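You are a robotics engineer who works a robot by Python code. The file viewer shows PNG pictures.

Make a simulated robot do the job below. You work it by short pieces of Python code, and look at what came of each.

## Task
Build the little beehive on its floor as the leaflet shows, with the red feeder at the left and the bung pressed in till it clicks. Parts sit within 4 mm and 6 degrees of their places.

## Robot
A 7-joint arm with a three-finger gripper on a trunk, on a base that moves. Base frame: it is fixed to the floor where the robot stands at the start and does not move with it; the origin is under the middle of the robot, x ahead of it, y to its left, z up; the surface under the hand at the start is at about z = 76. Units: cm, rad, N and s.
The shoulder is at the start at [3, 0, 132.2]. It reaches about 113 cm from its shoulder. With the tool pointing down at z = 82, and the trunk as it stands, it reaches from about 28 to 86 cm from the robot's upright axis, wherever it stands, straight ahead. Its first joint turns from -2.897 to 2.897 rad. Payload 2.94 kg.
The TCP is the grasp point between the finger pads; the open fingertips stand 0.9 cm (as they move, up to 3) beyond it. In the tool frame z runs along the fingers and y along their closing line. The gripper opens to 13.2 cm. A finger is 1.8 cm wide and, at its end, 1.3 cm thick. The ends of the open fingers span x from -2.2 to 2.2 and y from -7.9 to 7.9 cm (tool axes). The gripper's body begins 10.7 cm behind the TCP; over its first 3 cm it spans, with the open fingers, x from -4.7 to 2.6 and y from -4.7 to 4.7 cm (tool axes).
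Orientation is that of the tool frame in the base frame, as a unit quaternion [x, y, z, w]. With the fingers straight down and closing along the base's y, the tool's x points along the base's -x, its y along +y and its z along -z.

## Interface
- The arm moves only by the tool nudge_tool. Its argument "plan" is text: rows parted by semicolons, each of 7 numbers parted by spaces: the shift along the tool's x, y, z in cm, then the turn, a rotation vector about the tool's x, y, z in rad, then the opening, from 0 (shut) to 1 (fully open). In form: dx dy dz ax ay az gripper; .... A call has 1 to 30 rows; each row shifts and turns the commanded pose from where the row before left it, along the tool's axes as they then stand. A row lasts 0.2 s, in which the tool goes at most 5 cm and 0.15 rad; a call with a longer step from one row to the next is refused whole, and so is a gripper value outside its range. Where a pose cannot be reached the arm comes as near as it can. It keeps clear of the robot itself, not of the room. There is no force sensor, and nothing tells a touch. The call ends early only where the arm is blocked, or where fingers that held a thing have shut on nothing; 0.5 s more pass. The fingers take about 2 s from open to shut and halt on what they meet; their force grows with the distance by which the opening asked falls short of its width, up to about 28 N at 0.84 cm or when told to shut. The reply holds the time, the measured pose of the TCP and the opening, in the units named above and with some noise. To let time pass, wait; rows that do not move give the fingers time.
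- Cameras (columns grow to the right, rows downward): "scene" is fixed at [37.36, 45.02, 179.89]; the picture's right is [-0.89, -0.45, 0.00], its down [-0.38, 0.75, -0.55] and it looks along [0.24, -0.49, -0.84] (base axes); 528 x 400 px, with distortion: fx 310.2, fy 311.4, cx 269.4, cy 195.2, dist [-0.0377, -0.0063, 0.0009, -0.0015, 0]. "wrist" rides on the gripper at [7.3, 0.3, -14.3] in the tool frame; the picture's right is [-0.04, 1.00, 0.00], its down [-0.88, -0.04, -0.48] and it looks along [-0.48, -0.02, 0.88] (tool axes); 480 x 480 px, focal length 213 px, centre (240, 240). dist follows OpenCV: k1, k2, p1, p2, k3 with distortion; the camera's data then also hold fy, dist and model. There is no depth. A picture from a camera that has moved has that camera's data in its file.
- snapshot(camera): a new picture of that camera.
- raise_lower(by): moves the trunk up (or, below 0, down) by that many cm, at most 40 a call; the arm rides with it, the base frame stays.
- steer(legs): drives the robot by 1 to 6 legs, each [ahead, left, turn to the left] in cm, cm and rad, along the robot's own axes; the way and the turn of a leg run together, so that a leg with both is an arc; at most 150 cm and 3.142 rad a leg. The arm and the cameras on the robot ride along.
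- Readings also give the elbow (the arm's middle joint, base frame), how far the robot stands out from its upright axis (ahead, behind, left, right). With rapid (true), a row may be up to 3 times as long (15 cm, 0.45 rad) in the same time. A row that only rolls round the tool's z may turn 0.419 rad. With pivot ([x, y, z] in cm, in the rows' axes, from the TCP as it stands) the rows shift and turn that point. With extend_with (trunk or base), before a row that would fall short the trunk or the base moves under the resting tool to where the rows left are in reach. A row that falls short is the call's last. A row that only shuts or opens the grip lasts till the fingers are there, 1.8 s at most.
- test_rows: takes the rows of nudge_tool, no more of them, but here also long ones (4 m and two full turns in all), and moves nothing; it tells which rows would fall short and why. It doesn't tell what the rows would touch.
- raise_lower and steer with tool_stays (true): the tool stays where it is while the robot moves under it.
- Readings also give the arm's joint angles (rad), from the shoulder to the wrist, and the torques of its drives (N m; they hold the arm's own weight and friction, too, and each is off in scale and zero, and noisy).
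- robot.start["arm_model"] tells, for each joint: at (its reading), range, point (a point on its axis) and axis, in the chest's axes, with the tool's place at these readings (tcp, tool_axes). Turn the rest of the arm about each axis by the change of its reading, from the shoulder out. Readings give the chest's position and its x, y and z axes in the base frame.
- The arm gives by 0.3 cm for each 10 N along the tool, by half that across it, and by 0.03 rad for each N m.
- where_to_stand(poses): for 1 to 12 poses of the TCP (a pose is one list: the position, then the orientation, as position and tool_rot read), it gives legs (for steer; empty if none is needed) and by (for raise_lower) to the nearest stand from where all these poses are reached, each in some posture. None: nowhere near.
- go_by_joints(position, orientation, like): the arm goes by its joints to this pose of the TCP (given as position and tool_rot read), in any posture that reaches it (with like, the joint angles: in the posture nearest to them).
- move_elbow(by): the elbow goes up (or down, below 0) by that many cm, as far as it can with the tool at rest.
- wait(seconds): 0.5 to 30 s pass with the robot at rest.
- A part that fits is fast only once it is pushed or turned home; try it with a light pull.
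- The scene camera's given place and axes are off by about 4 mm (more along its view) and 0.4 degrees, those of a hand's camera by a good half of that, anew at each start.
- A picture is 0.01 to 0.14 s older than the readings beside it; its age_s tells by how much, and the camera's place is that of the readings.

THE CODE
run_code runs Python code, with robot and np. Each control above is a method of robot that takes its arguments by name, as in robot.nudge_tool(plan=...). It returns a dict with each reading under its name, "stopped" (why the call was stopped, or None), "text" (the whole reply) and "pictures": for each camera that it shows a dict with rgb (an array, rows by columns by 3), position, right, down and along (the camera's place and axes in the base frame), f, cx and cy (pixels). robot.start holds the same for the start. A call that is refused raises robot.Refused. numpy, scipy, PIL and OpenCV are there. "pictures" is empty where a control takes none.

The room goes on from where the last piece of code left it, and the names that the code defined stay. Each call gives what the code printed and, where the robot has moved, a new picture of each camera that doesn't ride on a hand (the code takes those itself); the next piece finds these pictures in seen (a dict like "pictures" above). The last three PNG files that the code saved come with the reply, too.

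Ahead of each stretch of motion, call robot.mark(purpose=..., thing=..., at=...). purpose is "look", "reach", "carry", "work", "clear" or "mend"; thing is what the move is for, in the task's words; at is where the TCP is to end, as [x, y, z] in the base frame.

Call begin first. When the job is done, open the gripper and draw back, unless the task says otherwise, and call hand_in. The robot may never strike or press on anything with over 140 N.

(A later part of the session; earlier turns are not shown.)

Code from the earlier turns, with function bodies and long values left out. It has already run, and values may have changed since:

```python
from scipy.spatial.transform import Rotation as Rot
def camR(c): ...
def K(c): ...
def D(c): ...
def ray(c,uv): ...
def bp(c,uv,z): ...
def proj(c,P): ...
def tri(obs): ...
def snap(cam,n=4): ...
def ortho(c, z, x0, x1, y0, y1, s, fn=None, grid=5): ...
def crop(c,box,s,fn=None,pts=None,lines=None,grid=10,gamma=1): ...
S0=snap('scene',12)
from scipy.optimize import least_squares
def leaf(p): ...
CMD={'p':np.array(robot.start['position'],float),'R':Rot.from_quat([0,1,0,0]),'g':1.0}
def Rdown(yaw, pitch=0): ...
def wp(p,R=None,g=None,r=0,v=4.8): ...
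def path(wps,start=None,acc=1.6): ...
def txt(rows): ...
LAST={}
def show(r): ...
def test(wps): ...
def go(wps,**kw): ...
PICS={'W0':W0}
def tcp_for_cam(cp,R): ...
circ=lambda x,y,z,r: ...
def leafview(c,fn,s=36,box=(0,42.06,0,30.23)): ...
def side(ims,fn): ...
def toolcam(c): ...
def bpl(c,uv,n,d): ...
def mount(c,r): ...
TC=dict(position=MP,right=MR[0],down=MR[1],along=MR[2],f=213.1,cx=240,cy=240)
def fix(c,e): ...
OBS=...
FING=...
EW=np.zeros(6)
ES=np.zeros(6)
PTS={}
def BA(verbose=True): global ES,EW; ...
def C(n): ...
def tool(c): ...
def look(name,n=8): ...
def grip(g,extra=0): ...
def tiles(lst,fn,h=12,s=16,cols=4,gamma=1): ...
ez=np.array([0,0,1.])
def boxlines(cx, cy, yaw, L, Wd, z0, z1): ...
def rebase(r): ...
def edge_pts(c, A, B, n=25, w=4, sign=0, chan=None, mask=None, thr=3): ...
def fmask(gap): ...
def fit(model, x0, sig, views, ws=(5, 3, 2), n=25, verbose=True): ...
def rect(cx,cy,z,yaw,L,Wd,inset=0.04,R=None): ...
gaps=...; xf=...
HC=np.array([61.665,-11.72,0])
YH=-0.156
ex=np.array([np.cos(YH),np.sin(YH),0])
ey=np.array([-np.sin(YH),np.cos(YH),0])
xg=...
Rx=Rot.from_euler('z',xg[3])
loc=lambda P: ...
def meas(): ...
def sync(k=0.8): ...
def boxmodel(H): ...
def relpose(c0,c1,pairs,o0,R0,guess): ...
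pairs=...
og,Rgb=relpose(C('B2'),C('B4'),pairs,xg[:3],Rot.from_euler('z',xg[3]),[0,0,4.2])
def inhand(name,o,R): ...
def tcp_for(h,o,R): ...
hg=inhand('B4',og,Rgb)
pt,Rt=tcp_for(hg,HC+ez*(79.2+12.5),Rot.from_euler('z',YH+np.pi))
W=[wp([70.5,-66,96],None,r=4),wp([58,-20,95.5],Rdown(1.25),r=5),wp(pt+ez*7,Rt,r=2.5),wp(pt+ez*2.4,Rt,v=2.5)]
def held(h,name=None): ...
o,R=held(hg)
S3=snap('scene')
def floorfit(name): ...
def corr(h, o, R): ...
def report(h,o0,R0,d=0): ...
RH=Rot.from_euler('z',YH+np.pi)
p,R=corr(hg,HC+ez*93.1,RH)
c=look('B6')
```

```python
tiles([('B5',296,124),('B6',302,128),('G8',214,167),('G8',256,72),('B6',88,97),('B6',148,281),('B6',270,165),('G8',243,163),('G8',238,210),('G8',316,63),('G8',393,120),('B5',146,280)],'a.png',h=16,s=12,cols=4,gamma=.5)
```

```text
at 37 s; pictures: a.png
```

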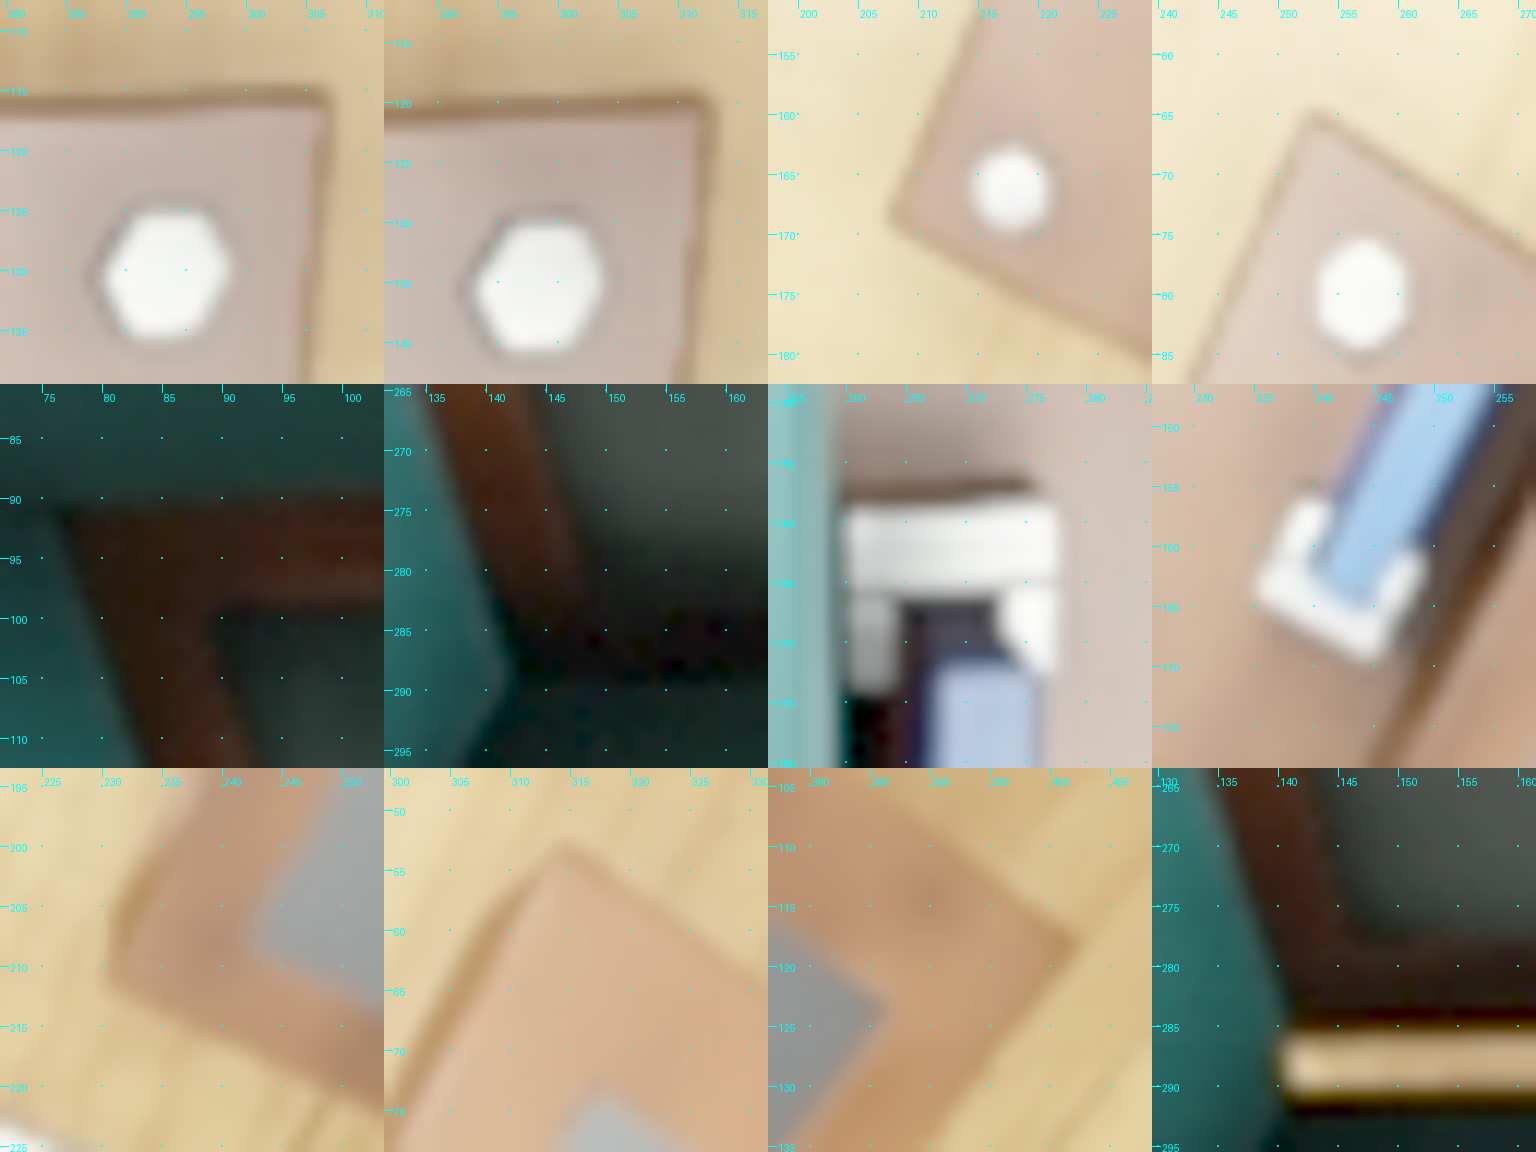

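```python
OBS['N2']={'B5':(293.3,130.3),'B6':(298.3,135.4),'G8':(217.8,166.2),'S':(317.3,215.1)}
OBS['A2']={'B5':(306.8,115.6),'B6':(312.5,120),'G8':(207.5,168.8),'S':(321.8,215.2)}
OBS['N1']['G8']=(257,80); OBS['A1']['G8']=(252.7,64.5)
OBS['M3']['B6']=(88.5,99); OBS['M2'].update(B5=(146.3,277.5),B6=(149,283.5),G8=(386.6,123.2)); OBS['M1']['G8']=(317.5,73.5)
OBS['F1']['G8']=(314.2,52.4); OBS['F2']['G8']=(402.5,117.6); OBS['F4']['G8']=(230.2,212)
EW0=EW.copy()
import inspect
def BA(verbose=True,sv=(.07,.07,.07,.08,.08,.08)):
    global EW,ES,EV
    names=list(OBS); views=sorted({v for o in OBS.values() for v in o if v!='S'})
    P0=np.array([tri([(PICS[v],uv) for v,uv in OBS[n].items()])[0] for n in names]); nv=len(views)
    def res(x,det=False):
        ew,es,f=x[:6],x[6:12],x[12:17]; ev=x[17:17+6*nv].reshape(-1,6); P=x[17+6*nv:].reshape(-1,3)
        cs={v:fix(PICS[v],ew+ev[i]) for i,v in enumerate(views)}; cs['S']=fix(S0,es); r=[]
        for n,p in zip(names,P):
            e={v:(proj(cs[v],p)-uv) for v,uv in OBS[n].items()}
            if det and n[0] in 'FMNA': print(n,p,{v:np.round(q,1).tolist() for v,q in e.items()})
            r+=[q/0.35 for q in e.values()]
        t=fix(TC,ew)
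        for uv,s,h,xc,sg,k in FING: r.append((proj(t,[xc+sg*f[4],s*h,f[k]])-uv)/1.5)
        r+=[ew/[.2,.2,.25,.25,.25,.25],es/[.4,.4,.8,.4,.4,.4],(ev/sv).ravel(),[(f[0]-0.75)/.15]]
        return np.concatenate(r)
    s=least_squares(res,np.r_[np.zeros(12),.7,-5.3,-7.3,2.7,.8,np.zeros(6*nv),P0.ravel()],loss='soft_l1',f_scale=2)
    EW=s.x[:6];ES=s.x[6:12]; print('EW',EW,'ES',ES,'f',s.x[12:17],'cost',s.cost); print('sd',np.sqrt(np.diag(np.linalg.inv(s.jac.T@s.jac)))[:12])
    PTS.update(zip(names,s.x[17+6*nv:].reshape(-1,3))); EV=dict(zip(views,s.x[17:17+6*nv].reshape(-1,6)))
    if verbose: res(s.x,True); print(EV)
BA()
def C(n): return fix(PICS[n],ES if 'dist' in PICS[n] else EW+EV.get(n,0))
xf=fit(lambda x,v:rect(*x[:6])+rect(*x[:4],x[6],x[7]),xf,[1,1,1,.1,1,1,1,1],[(C(v),fmask(gaps[v])) for v in ['G4','G8','W0']],ws=(2,1.5),verbose=False); print(xf)
c=C('B6')
for z in (80.2,80.6,81): 
    a,b=bp(c,(75.3,90.7),z),bp(c,(140.7,290),z); print(z,np.linalg.norm(a-b),((a+b)/2-(PTS['M2']+PTS['M3'])/2)@np.array([ex,ey]).T)
print(np.linalg.norm(PTS['M2']-PTS['M3']))
```

```text
EW [-0.179 -0.128  0.124 -0.13   0.084  0.   ] ES [-0.118 -0.357  0.091 -0.462  0.122 -0.304] f [ 0.694 -5.116 -7.02   2.661  0.821] cost 37.96457289579676
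sd [0.039 0.073 0.129 0.086 0.102 0.096 0.293 0.355 0.359 0.17  0.137 0.122]
F1 [55.812  1.401 79.455] {'S': [-0.3, 0.2], 'G4': [-0.2, 0.2], 'G8': [0.4, -0.1]}
F2 [70.933 -0.957 79.551] {'S': [0.1, 0.2], 'G4': [-0.0, 0.1], 'G8': [0.2, -0.0]}
F3 [ 67.564 -24.695  79.103] {'S': [-0.2, -0.0], 'W0': [0.0, -0.1], 'G4': [-0.0, 0.1]}
F4 [ 52.227 -22.457  78.857] {'S': [0.3, 0.0], 'W0': [-0.1, 0.2], 'G8': [0.0, -0.1]}
M1 [57.128 -0.346 79.327] {'S': [-0.1, -0.2], 'G4': [0.3, -0.1], 'G8': [-0.6, -0.2]}
M2 [69.367 -2.222 79.324] {'S': [-0.0, 0.2], 'G4': [-0.1, 0.0], 'B5': [-0.1, 0.1], 'B6': [-0.0, 0.0], 'G8': [0.1, 0.0]}
M3 [ 66.138 -22.8    79.384] {'S': [0.2, 0.5], 'G4': [0.3, -0.1], 'W0': [0.3, -0.1], 'B6': [0.0, -0.2]}
N1 [50.003 -3.142 76.827] {'S': [-0.1, 0.1], 'W0': [0.0, 0.2], 'G4': [-0.1, -0.1], 'G8': [-0.2, 0.2]}
A1 [48.804 -1.623 76.346] {'S': [-0.0, -0.4], 'G4': [0.0, -0.3], 'G8': [-0.2, 0.2]}
N2 [ 48.013 -16.066  77.156] {'B5': [0.0, -0.1], 'B6': [0.1, -0.0], 'G8': [0.2, -0.0], 'S': [-0.0, 0.0]}
A2 [ 46.433 -17.132  76.675] {'B5': [0.0, -0.0], 'B6': [-0.0, 0.0], 'G8': [0.0, -0.0], 'S': [0.2, -0.0]}
{'B5': array([-0.025, -0.006, -0.054, -0.003,  0.022,  0.008]), 'B6': array([ 0.031, -0.077, -0.045, -0.04 ,  0.002, -0.037]), 'G1': array([ 0.018,  0.003, -0.019,  0.032,  0.007,  0.021]), 'G2': array([-0.005, -0.064, -0.02 , -0.022,  0.002,  0.001]), 'G4': array([ 0.009, -0.092,  0.044, -0.018,  0.032, -0.009]), 'G8': array([-0.004, -0.019, -0.017, -0.017, -0.039,  0.035]), 'W0': array([-0.019, -0.005, -0.013,  0.026, -0.018, -0.01 ])}
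[ 61.683 -11.625  79.17   -0.156  24.138  15.616  20.949  12.488]
80.2 21.682002319954858 [ 0.614 -0.091]
80.6 21.271823122358203 [ 0.345 -0.241]
81 20.86164392476153 [ 0.076 -0.391]
20.829954451449517
at 37 s; pictures: none, as the robot has not moved
```

```python
HC=np.array([61.69,-11.62,0])
def corr(h,o,R,k=0.5):
    p,Rm=meas(); pt,Rt=tcp_for(h,o,R); return pt-k*(p-CMD['p']),Rot.from_rotvec(-k*(Rm*CMD['R'].inv()).as_rotvec())*Rt
p,R=corr(hg,HC+ez*92.95,RH,1); go([wp(p,R,v=1)]); c=look('B7'); report(hg,HC,RH,13)
print(bp(c,(298.3,135.4),77.15))
crop(c,(60,70,330,300),4.5,'a.png',grid=10,gamma=.5,pts=[PTS['M2'],PTS['M3'],PTS['N2'],PTS['M2']+ez*1.2,PTS['M3']+ez*1.2])
```

```text
t 37.8 stop None pos [54.62, -10.5, 87.04] err [-0.039  0.082 -0.024] rot err(deg) [-0.04   0.218 -0.146] gap 1.6 
  q [-0.164, 0.192, 1.148, 1.778, -0.391, 0.009, -0.857] tq [-1.48, -21.67, -16.33, -4.47, 0.35, -0.11, 0.0] trunk [-38.5, 15.5]
B7 tool from cam [ 54.525 -10.552  87.085] err [-0.134  0.03   0.021] [-0.022  0.168 -0.12 ]
held off [-0.08  -0.058 92.986] bottom [-0.093 -0.079 79.986] [-0.092  0.056 -0.208]
[ 47.84  -15.799  77.15 ]
at 38 s; pictures: scene, a.png
```

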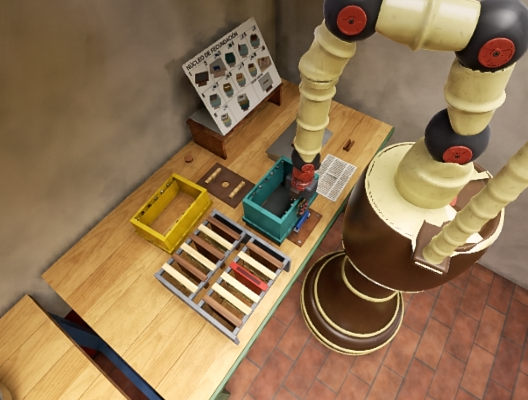

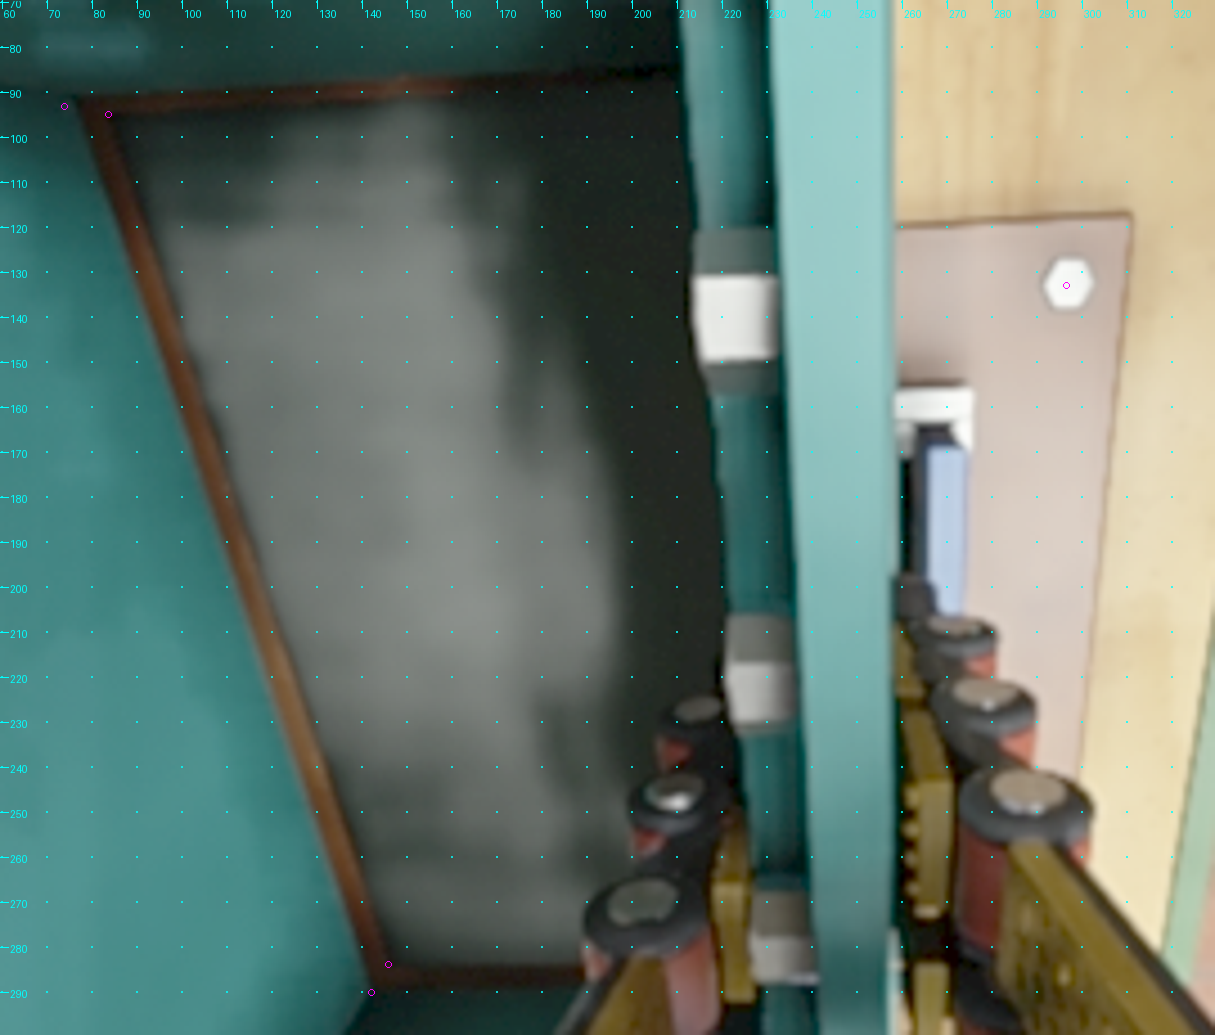

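```python
p=CMD['p']+0.08*ex+0.03*ey; R=Rot.from_euler('z',0.0025)*CMD['R']
go([wp(p-ez*0.1,R,v=.6),wp(p-ez*1.35,R,v=.6)]); c=look('B8'); report(hg,HC,RH,13)
crop(c,(60,70,330,300),4.5,'a.png',grid=10,gamma=.5,pts=[PTS['M2'],PTS['M3'],PTS['N2']])
```

```text
t 38.8 stop None pos [54.73, -10.54, 85.77] err [-0.013  0.025  0.056] rot err(deg) [-0.393 -0.08   0.193] gap 1.6 
  q [-0.171, 0.171, 1.23, 1.702, -0.4, 0.021, -0.846] tq [-0.75, -19.15, -17.04, -4.41, 0.31, -0.69, 0.03] trunk [-38.5, 15.5]
B8 tool from cam [ 54.634 -10.397  85.992] err [-0.109  0.168  0.279] [-0.346 -0.097 -0.045]
held off [ 0.007  0.078 91.846] bottom [ 0.058 -0.02  78.846] [-0.43  -0.226  0.142]
at 39 s; pictures: scene, a.png
```

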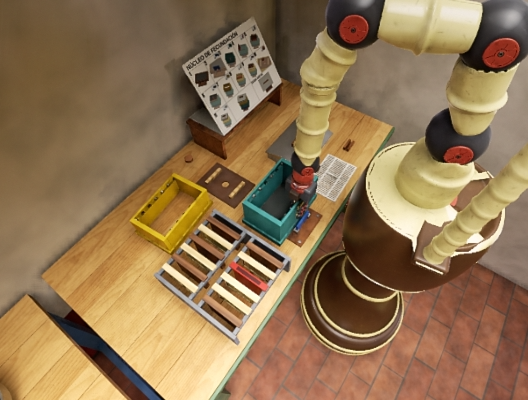

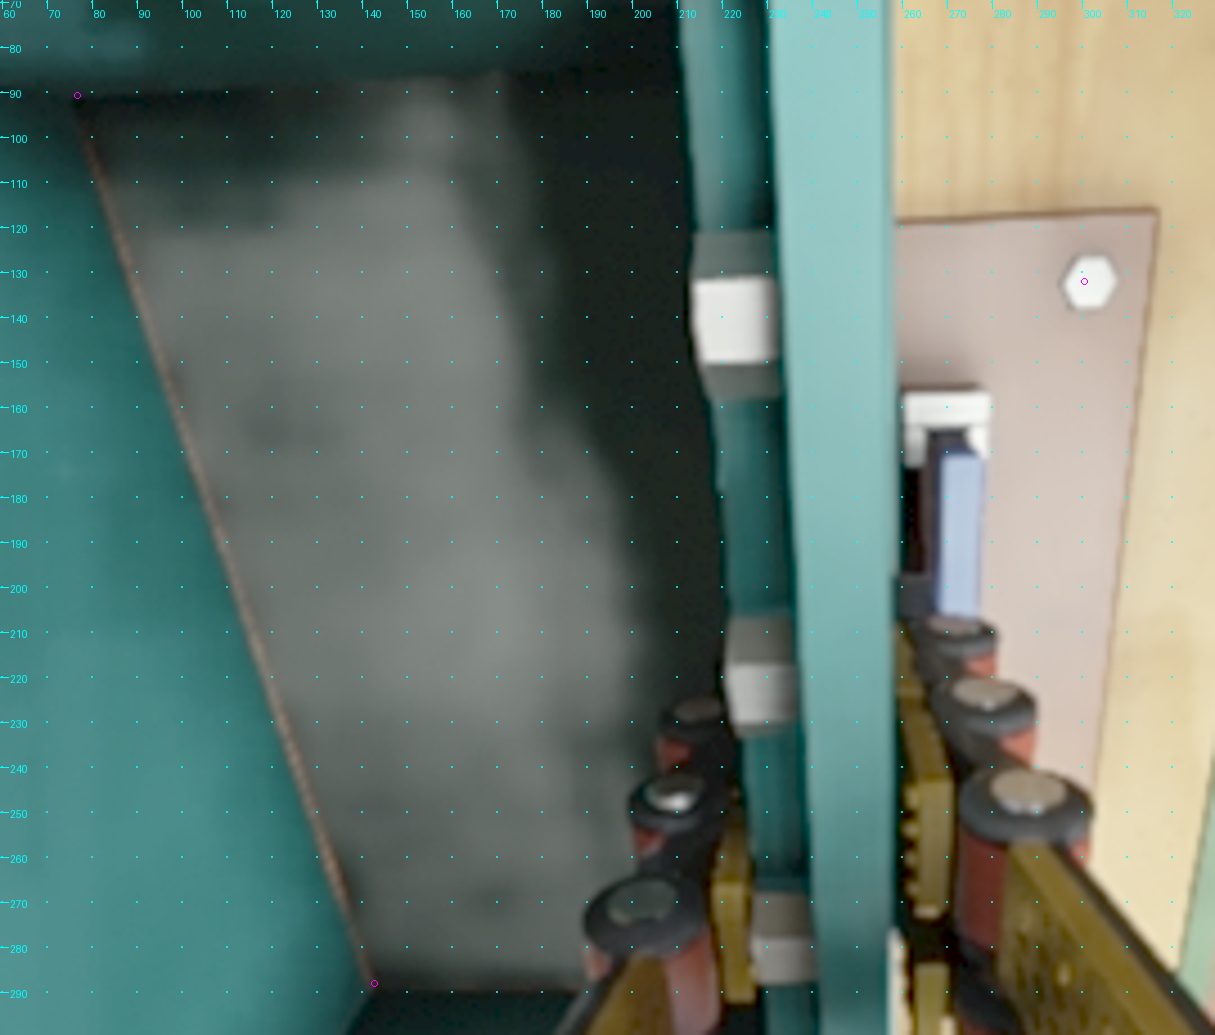

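```python
robot.mark(purpose='clear',thing='green brood box',at=list(CMD['p']+ez*13))
grip(0.28); c=look('B9')
def orthoH(c,z,a0,a1,b0,b1,s,fn=None,grid=2,gamma=1,o=None,yaw=None):
    # top view in the hive's axes (up = ahead, left = left), origin at the hive's centre
    o=HC if o is None else o; yaw=YH if yaw is None else yaw
    t=dict(c); Rz=Rot.from_euler('z',-yaw); t['position']=Rz.apply(c['position']-o)
    for k in['right','down','along']: t[k]=Rz.apply(c[k])
    if gamma!=1: t['rgb']=(255*(c['rgb']/255.)**gamma).astype(np.uint8)
    return ortho(t,z,a0,a1,b0,b1,s,fn,grid)
H=lambda a,b,z:HC+a*ex+b*ey+z*ez
toH=lambda P:(np.array(P)-HC)@np.array([ex,ey,ez]).T
orthoH(C('S'),87,-20,18,16,52,30,'a.png')
crop(c,(0,0,400,400),2.5,'b.png',grid=20,gamma=.6)
```

```text
t 40.6 stop None pos [54.77, -10.4, 85.5] err [ 0.027  0.165 -0.214] rot err(deg) [-0.304 -0.005  0.032] gap 3.69 
  q [-0.171, 0.168, 1.243, 1.693, -0.401, 0.023, -0.845] tq [-1.44, -17.98, -15.14, -3.24, 0.21, 0.17, -0.02] trunk [-38.5, 15.5]
B9 tool from cam [ 54.669 -10.394  85.807] err [-0.073  0.171  0.094] [-0.22  -0.076  0.03 ]
at 41 s; pictures: scene, a.png, b.png
```

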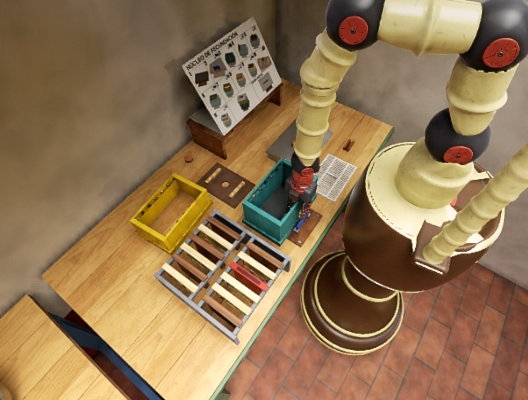

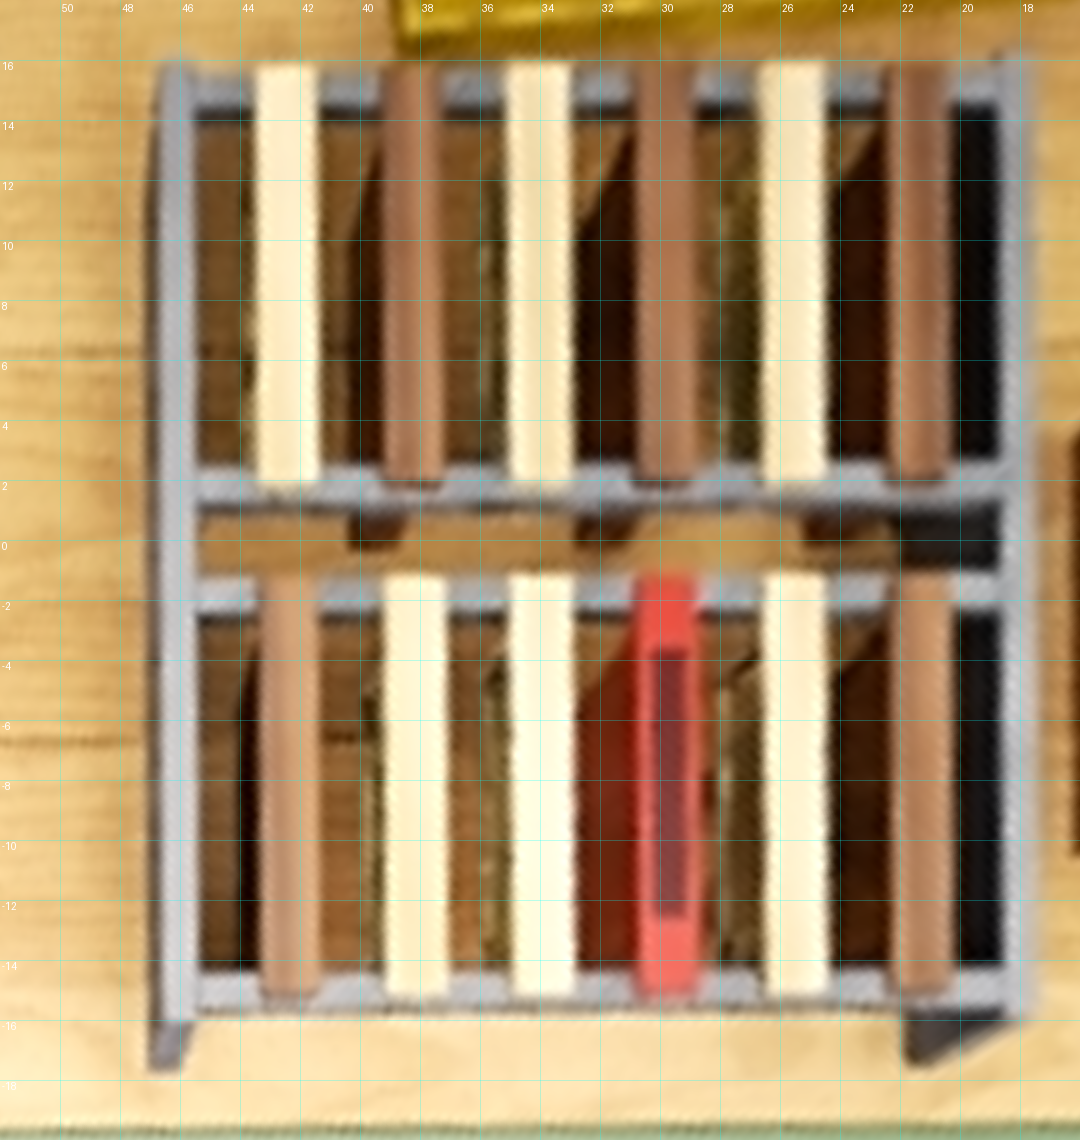

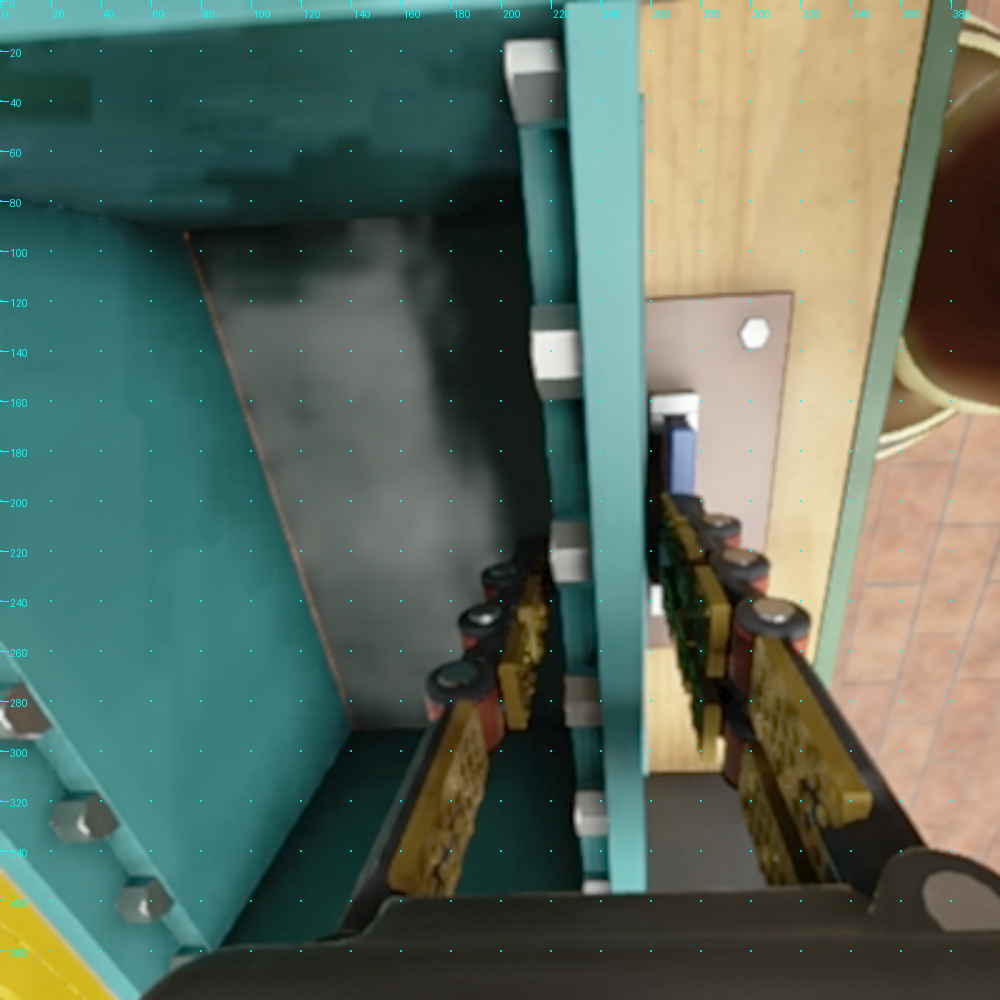

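```python
RF=Rdown(YH); p=CMD['p'].copy()
robot.mark(purpose='reach',thing='red feeder',at=list(H(-8.1,29.8,89)))
go([wp([p[0],p[1],96.5],None,0.28,r=0),wp([p[0]+.3,p[1]+1,99.5],Rdown(YH+1.4),0.26,r=2.5),wp(H(-8.1,29.8,98),RF,0.22,r=2),wp(H(-8.1,29.8,95.5),RF,0.22)])
c=look('K1'); gaps['K1']=LAST['finger_gap']
crop(c,(0,0,480,400),3,'w.png',grid=20,gamma=.8)
S4=snap('scene',8); PICS['S4']=S4
crop(C('S4'),(220,150,340,260),8,'a.png',lines=boxlines(*HC[:2],YH,24,15.6,91.7,91.7))
```

```text
t 45.3 stop None pos [58.36, 19.21, 95.33] err [ 0.042  0.133 -0.17 ] rot err(deg) [-0.114  0.009 -0.009] gap 3.1 
  q [-0.77, 0.66, 0.215, 1.963, -0.005, 0.3, 0.93] tq [-1.63, -27.62, -16.67, -7.18, 0.28, 0.26, -0.02] trunk [-38.5, 15.5]
K1 tool from cam [58.371 19.194 95.49 ] err [ 0.053  0.118 -0.01 ] [-0.188  0.036 -0.011]
at 45 s; pictures: scene, w.png, a.png
```

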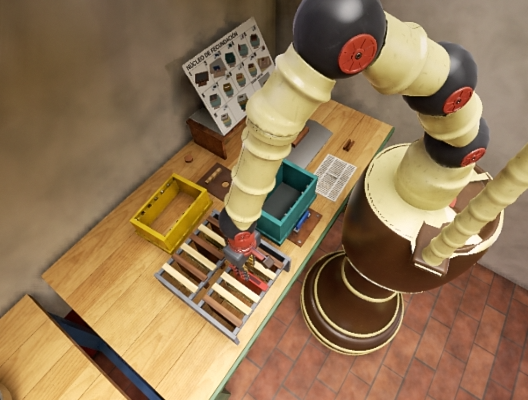

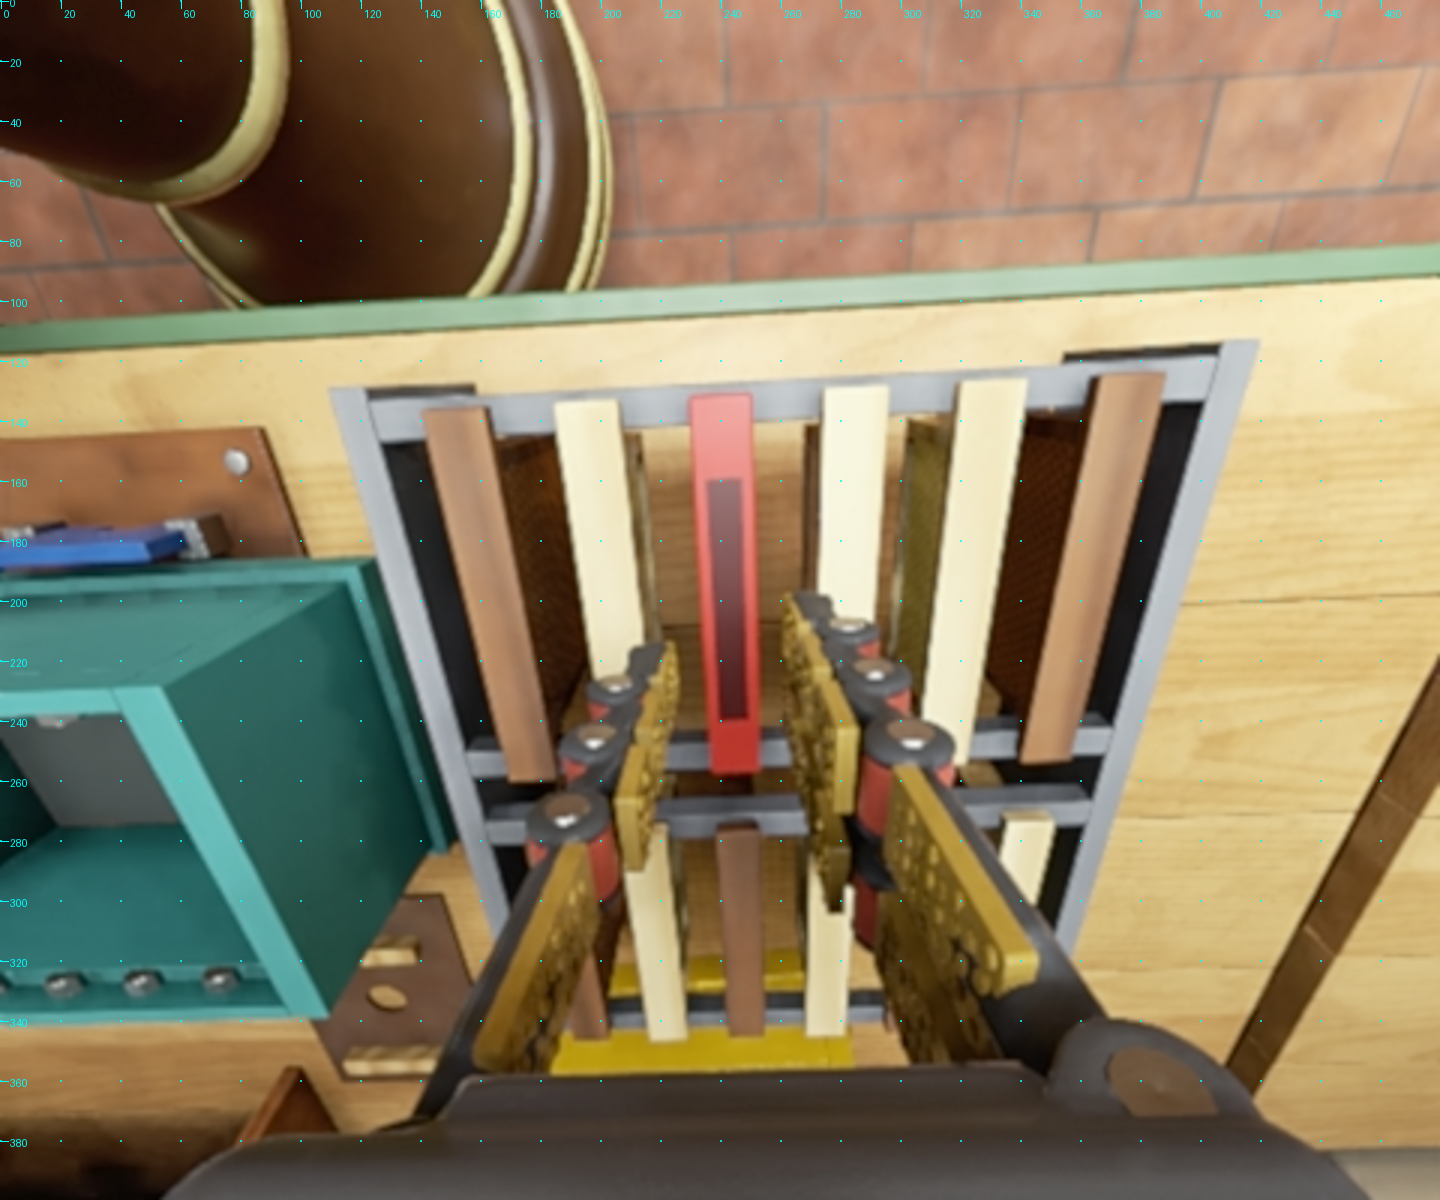

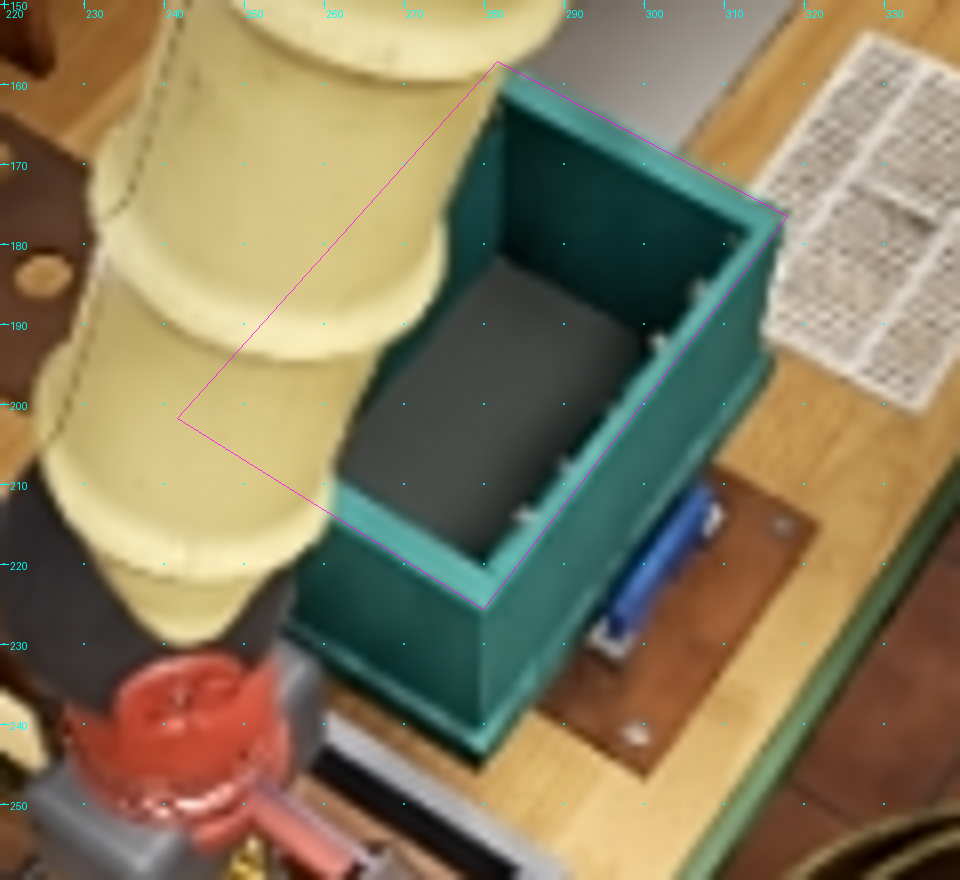

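```python
def bar(a,b,z,dy,L=13.8,Wd=2.0,inset=.12):
    p=H(a,b,z); return rect(p[0],p[1],z,YH+dy,Wd,L,inset=inset)
def m(x,v):
    z,L,Wd=x[:3]; o=[]
    for i in range(3):
        s=bar(*x[3+3*i:5+3*i],z,x[5+3*i],L,Wd,.2)
        o+=[s[1],s[3]]+([s[0],s[2]] if (i==1 and v==0) else [s[2]] if (v==1 or i==0) else [s[0]])
    return o
x=fit(m,[87,13.9,2,-8.1,25.6,0,-8.1,29.8,0,-8.1,34,0],[1,1,1]+[1,1,.02]*3,[(C('K1'),fmask(3.1)),(C('S'),None)],ws=(3,2,1.5),n=12)
print(toH(tri([(C('K1'),(240.8,159)),(C('S'),proj(C('S'),H(-12.55,29.7,87)))])[0]),toH(tri([(C('K1'),(243.3,239)),(C('S'),proj(C('S'),H(-3.6,29.7,87)))])[0]))
print(proj(C('K1'),PTS['N1']))
side([crop(C('K1'),(300,110,420,290),5.5,gamma=.7),crop(C('K1'),(0,300,120,350),7,gamma=.6)],'a.png')
def loc2(a,b,z): return xg[:3]+Rx.apply([a,b,z])
ln_=[[loc2(-6.25,-10.5,-d),loc2(-6.25,10.5,-d)] for d in(1.5,2.0,2.5)]+[[loc2(-7.05,-10.5,0),loc2(-7.05,10.5,0)]]
side([crop(C('B1'),(60,75,150,220),7,gamma=.5,lines=ln_),crop(C('G1'),(395,330,480,375),11,gamma=.5,lines=ln_)],'b.png')
```

```text
fit [87.945 13.636  1.938 -8.205 25.727 -0.001 -8.237 29.915  0.003 -8.235 34.054 -0.   ] [(0, 1, 12, -0.1), (0, 2, 8, -0.1), (0, 3, 12, 0.2), (0, 4, 12, -0.0), (0, 5, 12, -0.0), (0, 6, 12, -0.1), (0, 8, 12, -0.1), (0, 9, 6, 0.1), (1, 0, 12, -0.1), (1, 1, 12, 1.0), (1, 2, 12, 0.2), (1, 3, 12, -0.3), (1, 4, 12, 0.9), (1, 5, 8, 0.3), (1, 6, 12, -0.1), (1, 7, 12, 1.1), (1, 8, 12, 0.1)]
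[-12.635  29.884  87.686] [-3.804 29.852 87.73 ]
[ 78.971 153.708]
at 45 s; pictures: a.png, b.png
```

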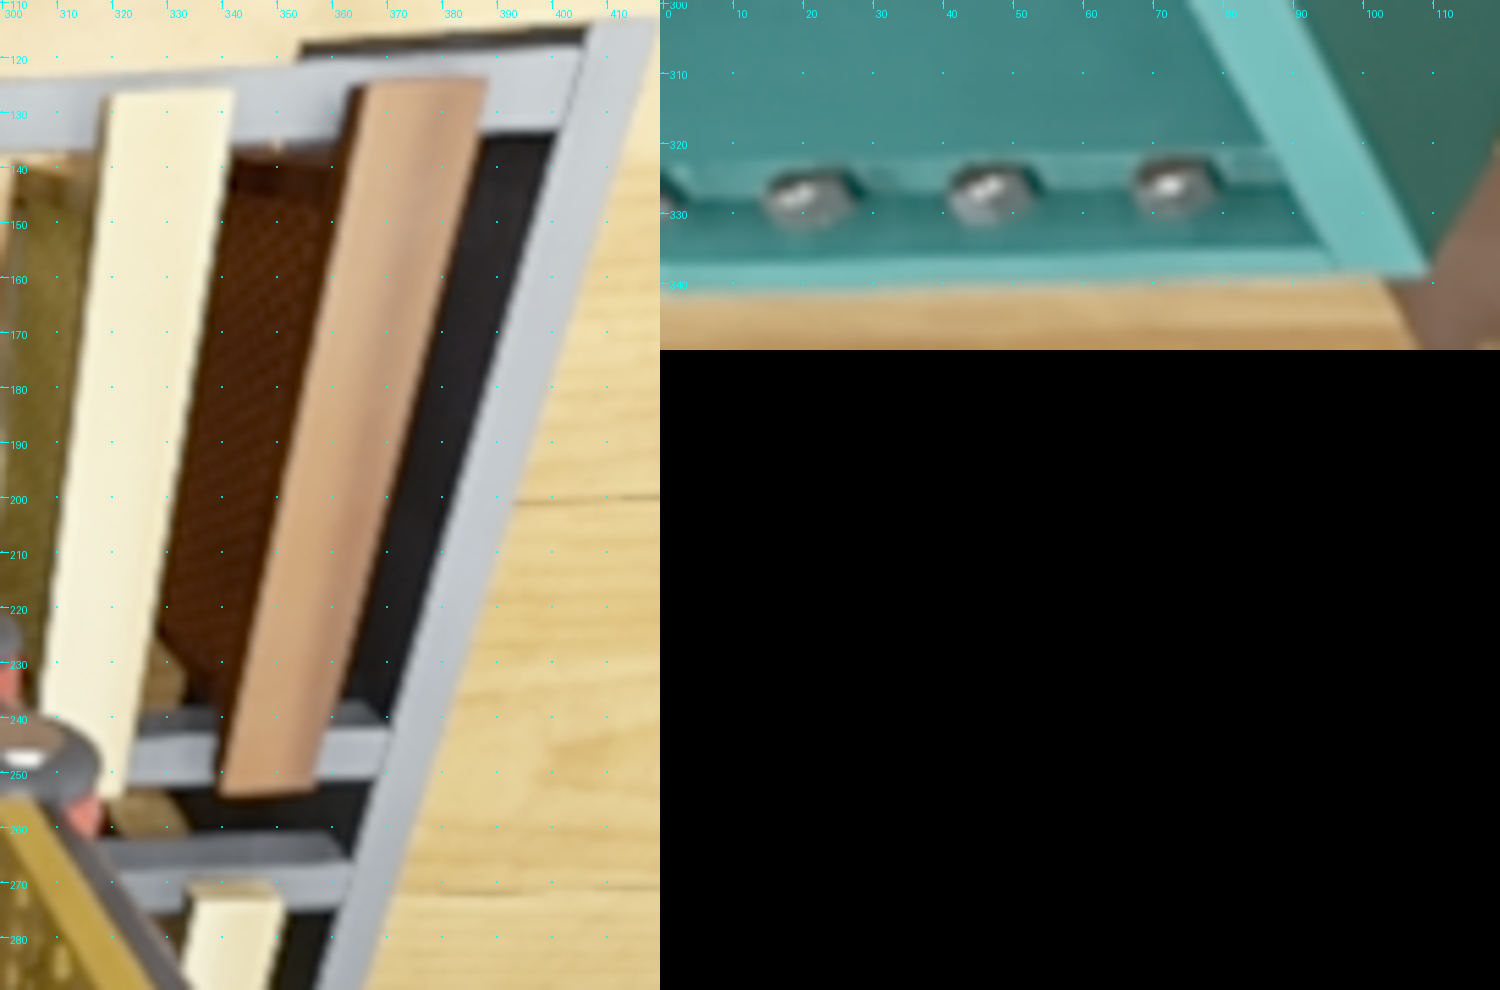

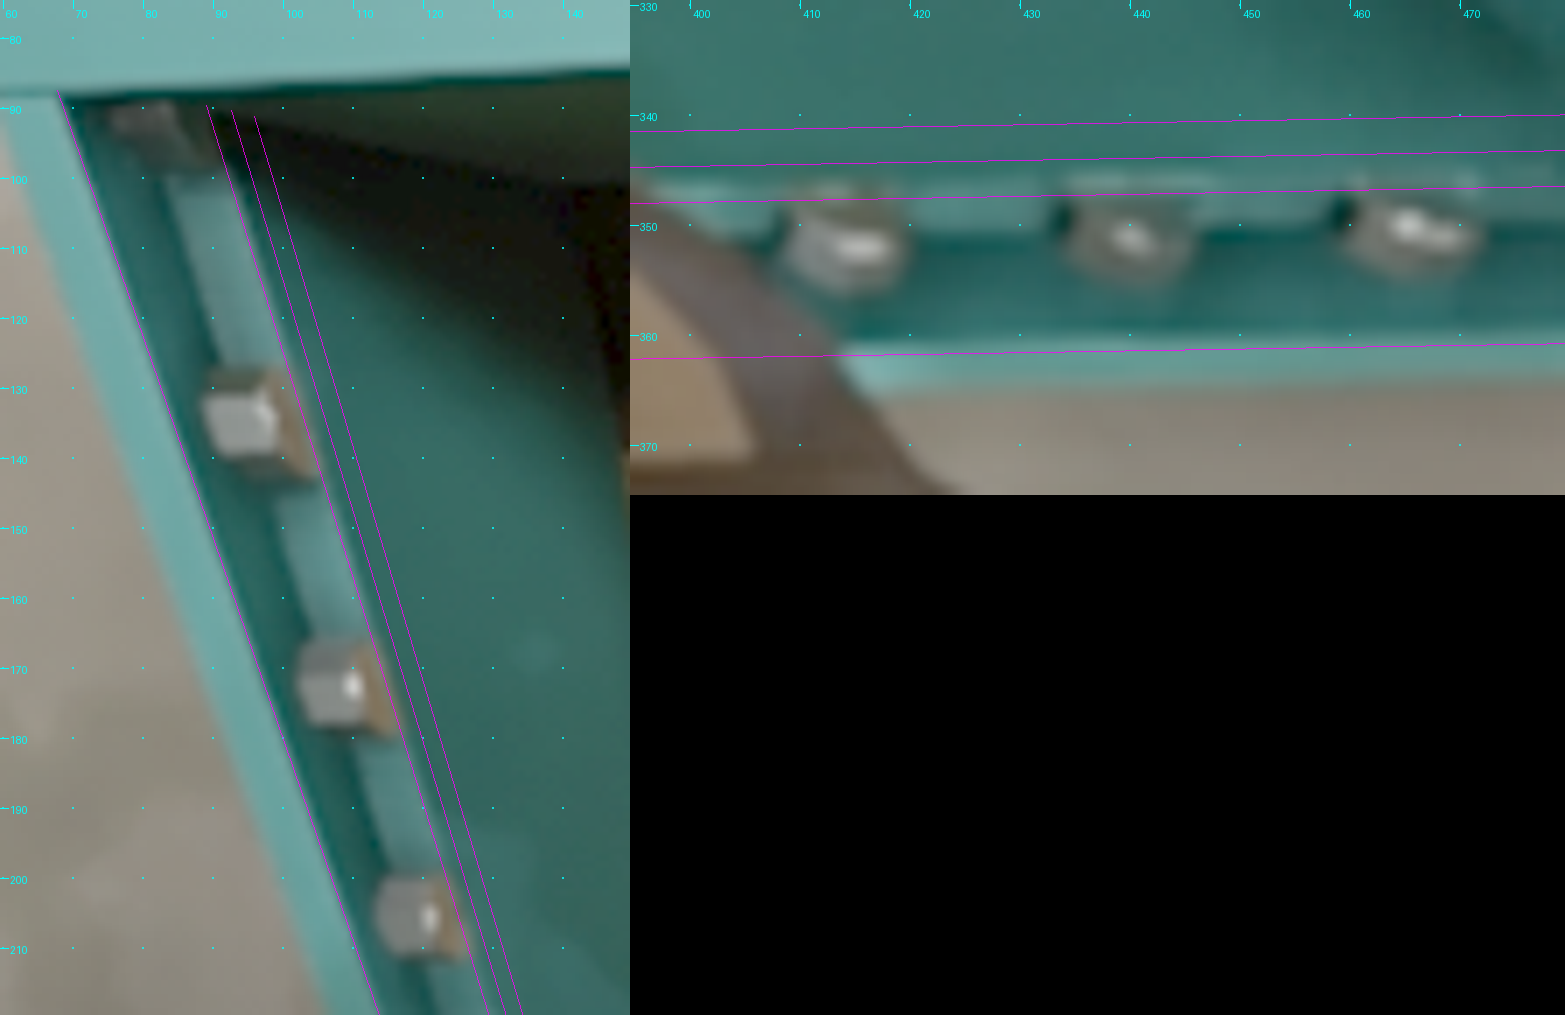

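```python
B0=np.array([21.5,25.7,29.9,34.1,38.3,42.5])
def m(x,v):
    z,L,Wd,da,db=x[:5]; o=[]
    for i in range(6):
        a,b,y=x[5+3*i:8+3*i]
        if v==0: s=bar(a,b,z,y,L,Wd,.2); o+=[s[1],s[3]]+([s[2]] if i<2 else [s[0],s[2]] if i==2 else [s[0]])
        else: s=bar(a+da,b+db,z,y,L,Wd,.2); s2=bar(a+da,b+db,z-1,y,L,Wd,.2); o+=[s[1],s[2],s2[0]]
    return o
x=fit(m,[87.8,13.7,2,0,0]+[k for b in B0 for k in(-8.2,b,0)],[1,1,1,.3,.3]+[1,1,.02]*6,[(C('K1'),fmask(3.1)),(C('S'),None)],ws=(2.5,1.5),n=12)
print(x[5:].reshape(6,3)); XK=x.copy()
xh=fit(lambda x,v:rect(*x[:4],24.0,15.62)+rect(*x[:4],20.95,14.05),[*HC[:2],91.7,YH],[1,1,1,.1],[(C('K1'),fmask(3.1))],ws=(2.5,1.5)); print(toH(xh[:3]),xh[3])
c=C('K1')
for t_ in(.8,1,1.2): print(t_,toH(bp(c,(362.8,125),x[0]-t_)),toH(bp(c,(366.5,124.3),x[0])))
```

```text
fit [87.638 13.852  1.912 -0.167 -0.155 -8.085 21.49   0.001 -8.082 25.66   0.003 -8.121 29.913  0.003 -8.111 34.133  0.    -8.124 38.34  -0.    -8.145 42.505
  0.001] [(0, 1, 12, 0.0), (0, 2, 12, -0.0), (0, 4, 12, 0.0), (0, 5, 8, 0.1), (0, 6, 12, 0.0), (0, 7, 12, 0.0), (0, 8, 12, 0.2), (0, 9, 12, 0.2), (0, 11, 12, 0.0), (0, 12, 6, 0.1), (0, 14, 12, 0.0), (0, 15, 12, 0.1), (0, 16, 12, -0.0), (0, 17, 12, -0.0), (0, 18, 12, -0.1), (1, 0, 12, 0.2), (1, 1, 12, -0.2), (1, 2, 12, -0.3), (1, 3, 12, 0.0), (1, 4, 12, -0.2), (1, 5, 12, -0.1), (1, 6, 12, -0.1), (1, 7, 9, 0.0), (1, 8, 12, -0.1), (1, 9, 12, 0.0), (1, 10, 12, 0.1), (1, 11, 12, -0.1), (1, 12, 12, -0.0), (1, 13, 12, 0.1), (1, 14, 12, -0.1), (1, 15, 12, -0.1), (1, 16, 12, -0.2), (1, 17, 12, 0.1)]
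[[-8.085 21.49   0.001]
 [-8.082 25.66   0.003]
 [-8.121 29.913  0.003]
 [-8.111 34.133  0.   ]
 [-8.124 38.34  -0.   ]
 [-8.145 42.505  0.001]]
fit [ 61.808 -11.502  91.701  -0.153] [(0, 0, 25, 0.4), (0, 1, 15, -0.1), (0, 3, 5, 0.1), (0, 4, 25, -0.5), (0, 5, 14, -0.0), (0, 7, 4, -0.5)]
[ 0.098  0.135 91.701] -0.15250935743519908
0.8 [-14.978  41.488  86.838] [-15.037  41.409  87.638]
1 [-14.974  41.588  86.638] [-15.037  41.409  87.638]
1.2 [-14.97   41.689  86.438] [-15.037  41.409  87.638]
at 45 s; pictures: none, as the robot has not moved
```

```python
ZB=87.65; ZG=89.8
def err():
    p,R=meas(); return p-CMD['p']
e=err()*0.7; e[2]=0
pg=H(-8.12,29.9,ZG)-e
go([wp(pg,RF,0.22,v=2.5)])
c=look('K2'); gaps['K2']=LAST['finger_gap']
def m2(x,v):
    z,L,Wd,da,db=x[:5]; o=[]
    for i in range(6):
        a,b,y=XK[5+3*i:8+3*i]
        s=bar(a+da,b+db,z,y,L,Wd,.2); o+=[s[1],s[3]]+([s[2]] if i<2 else [s[0],s[2]] if i==2 else [s[0]])
    return o
print(fit(m2,[*XK[:3],0,0],[1,.001,.001,1,1],[(c,fmask(3.1))],ws=(3,2),n=12,verbose=False))
crop(c,(150,80,350,330),4.5,'a.png')
```

```text
t 46.4 stop None pos [58.32, 19.08, 89.62] err [ 0.039 -0.011 -0.18 ] rot err(deg) [-0.114  0.009 -0.009] gap 3.1 
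  q [-0.77, 0.764, 0.257, 1.899, -0.009, 0.218, 0.935] tq [-1.42, -29.95, -16.13, -6.07, 0.39, 0.17, -0.03] trunk [-38.5, 15.5]
K2 tool from cam [58.268 19.177 89.628] err [-0.013  0.086 -0.172] [-0.192  0.051  0.018]
[87.563 13.852  1.912 -0.03  -0.023]
at 46 s; pictures: scene, a.png
```

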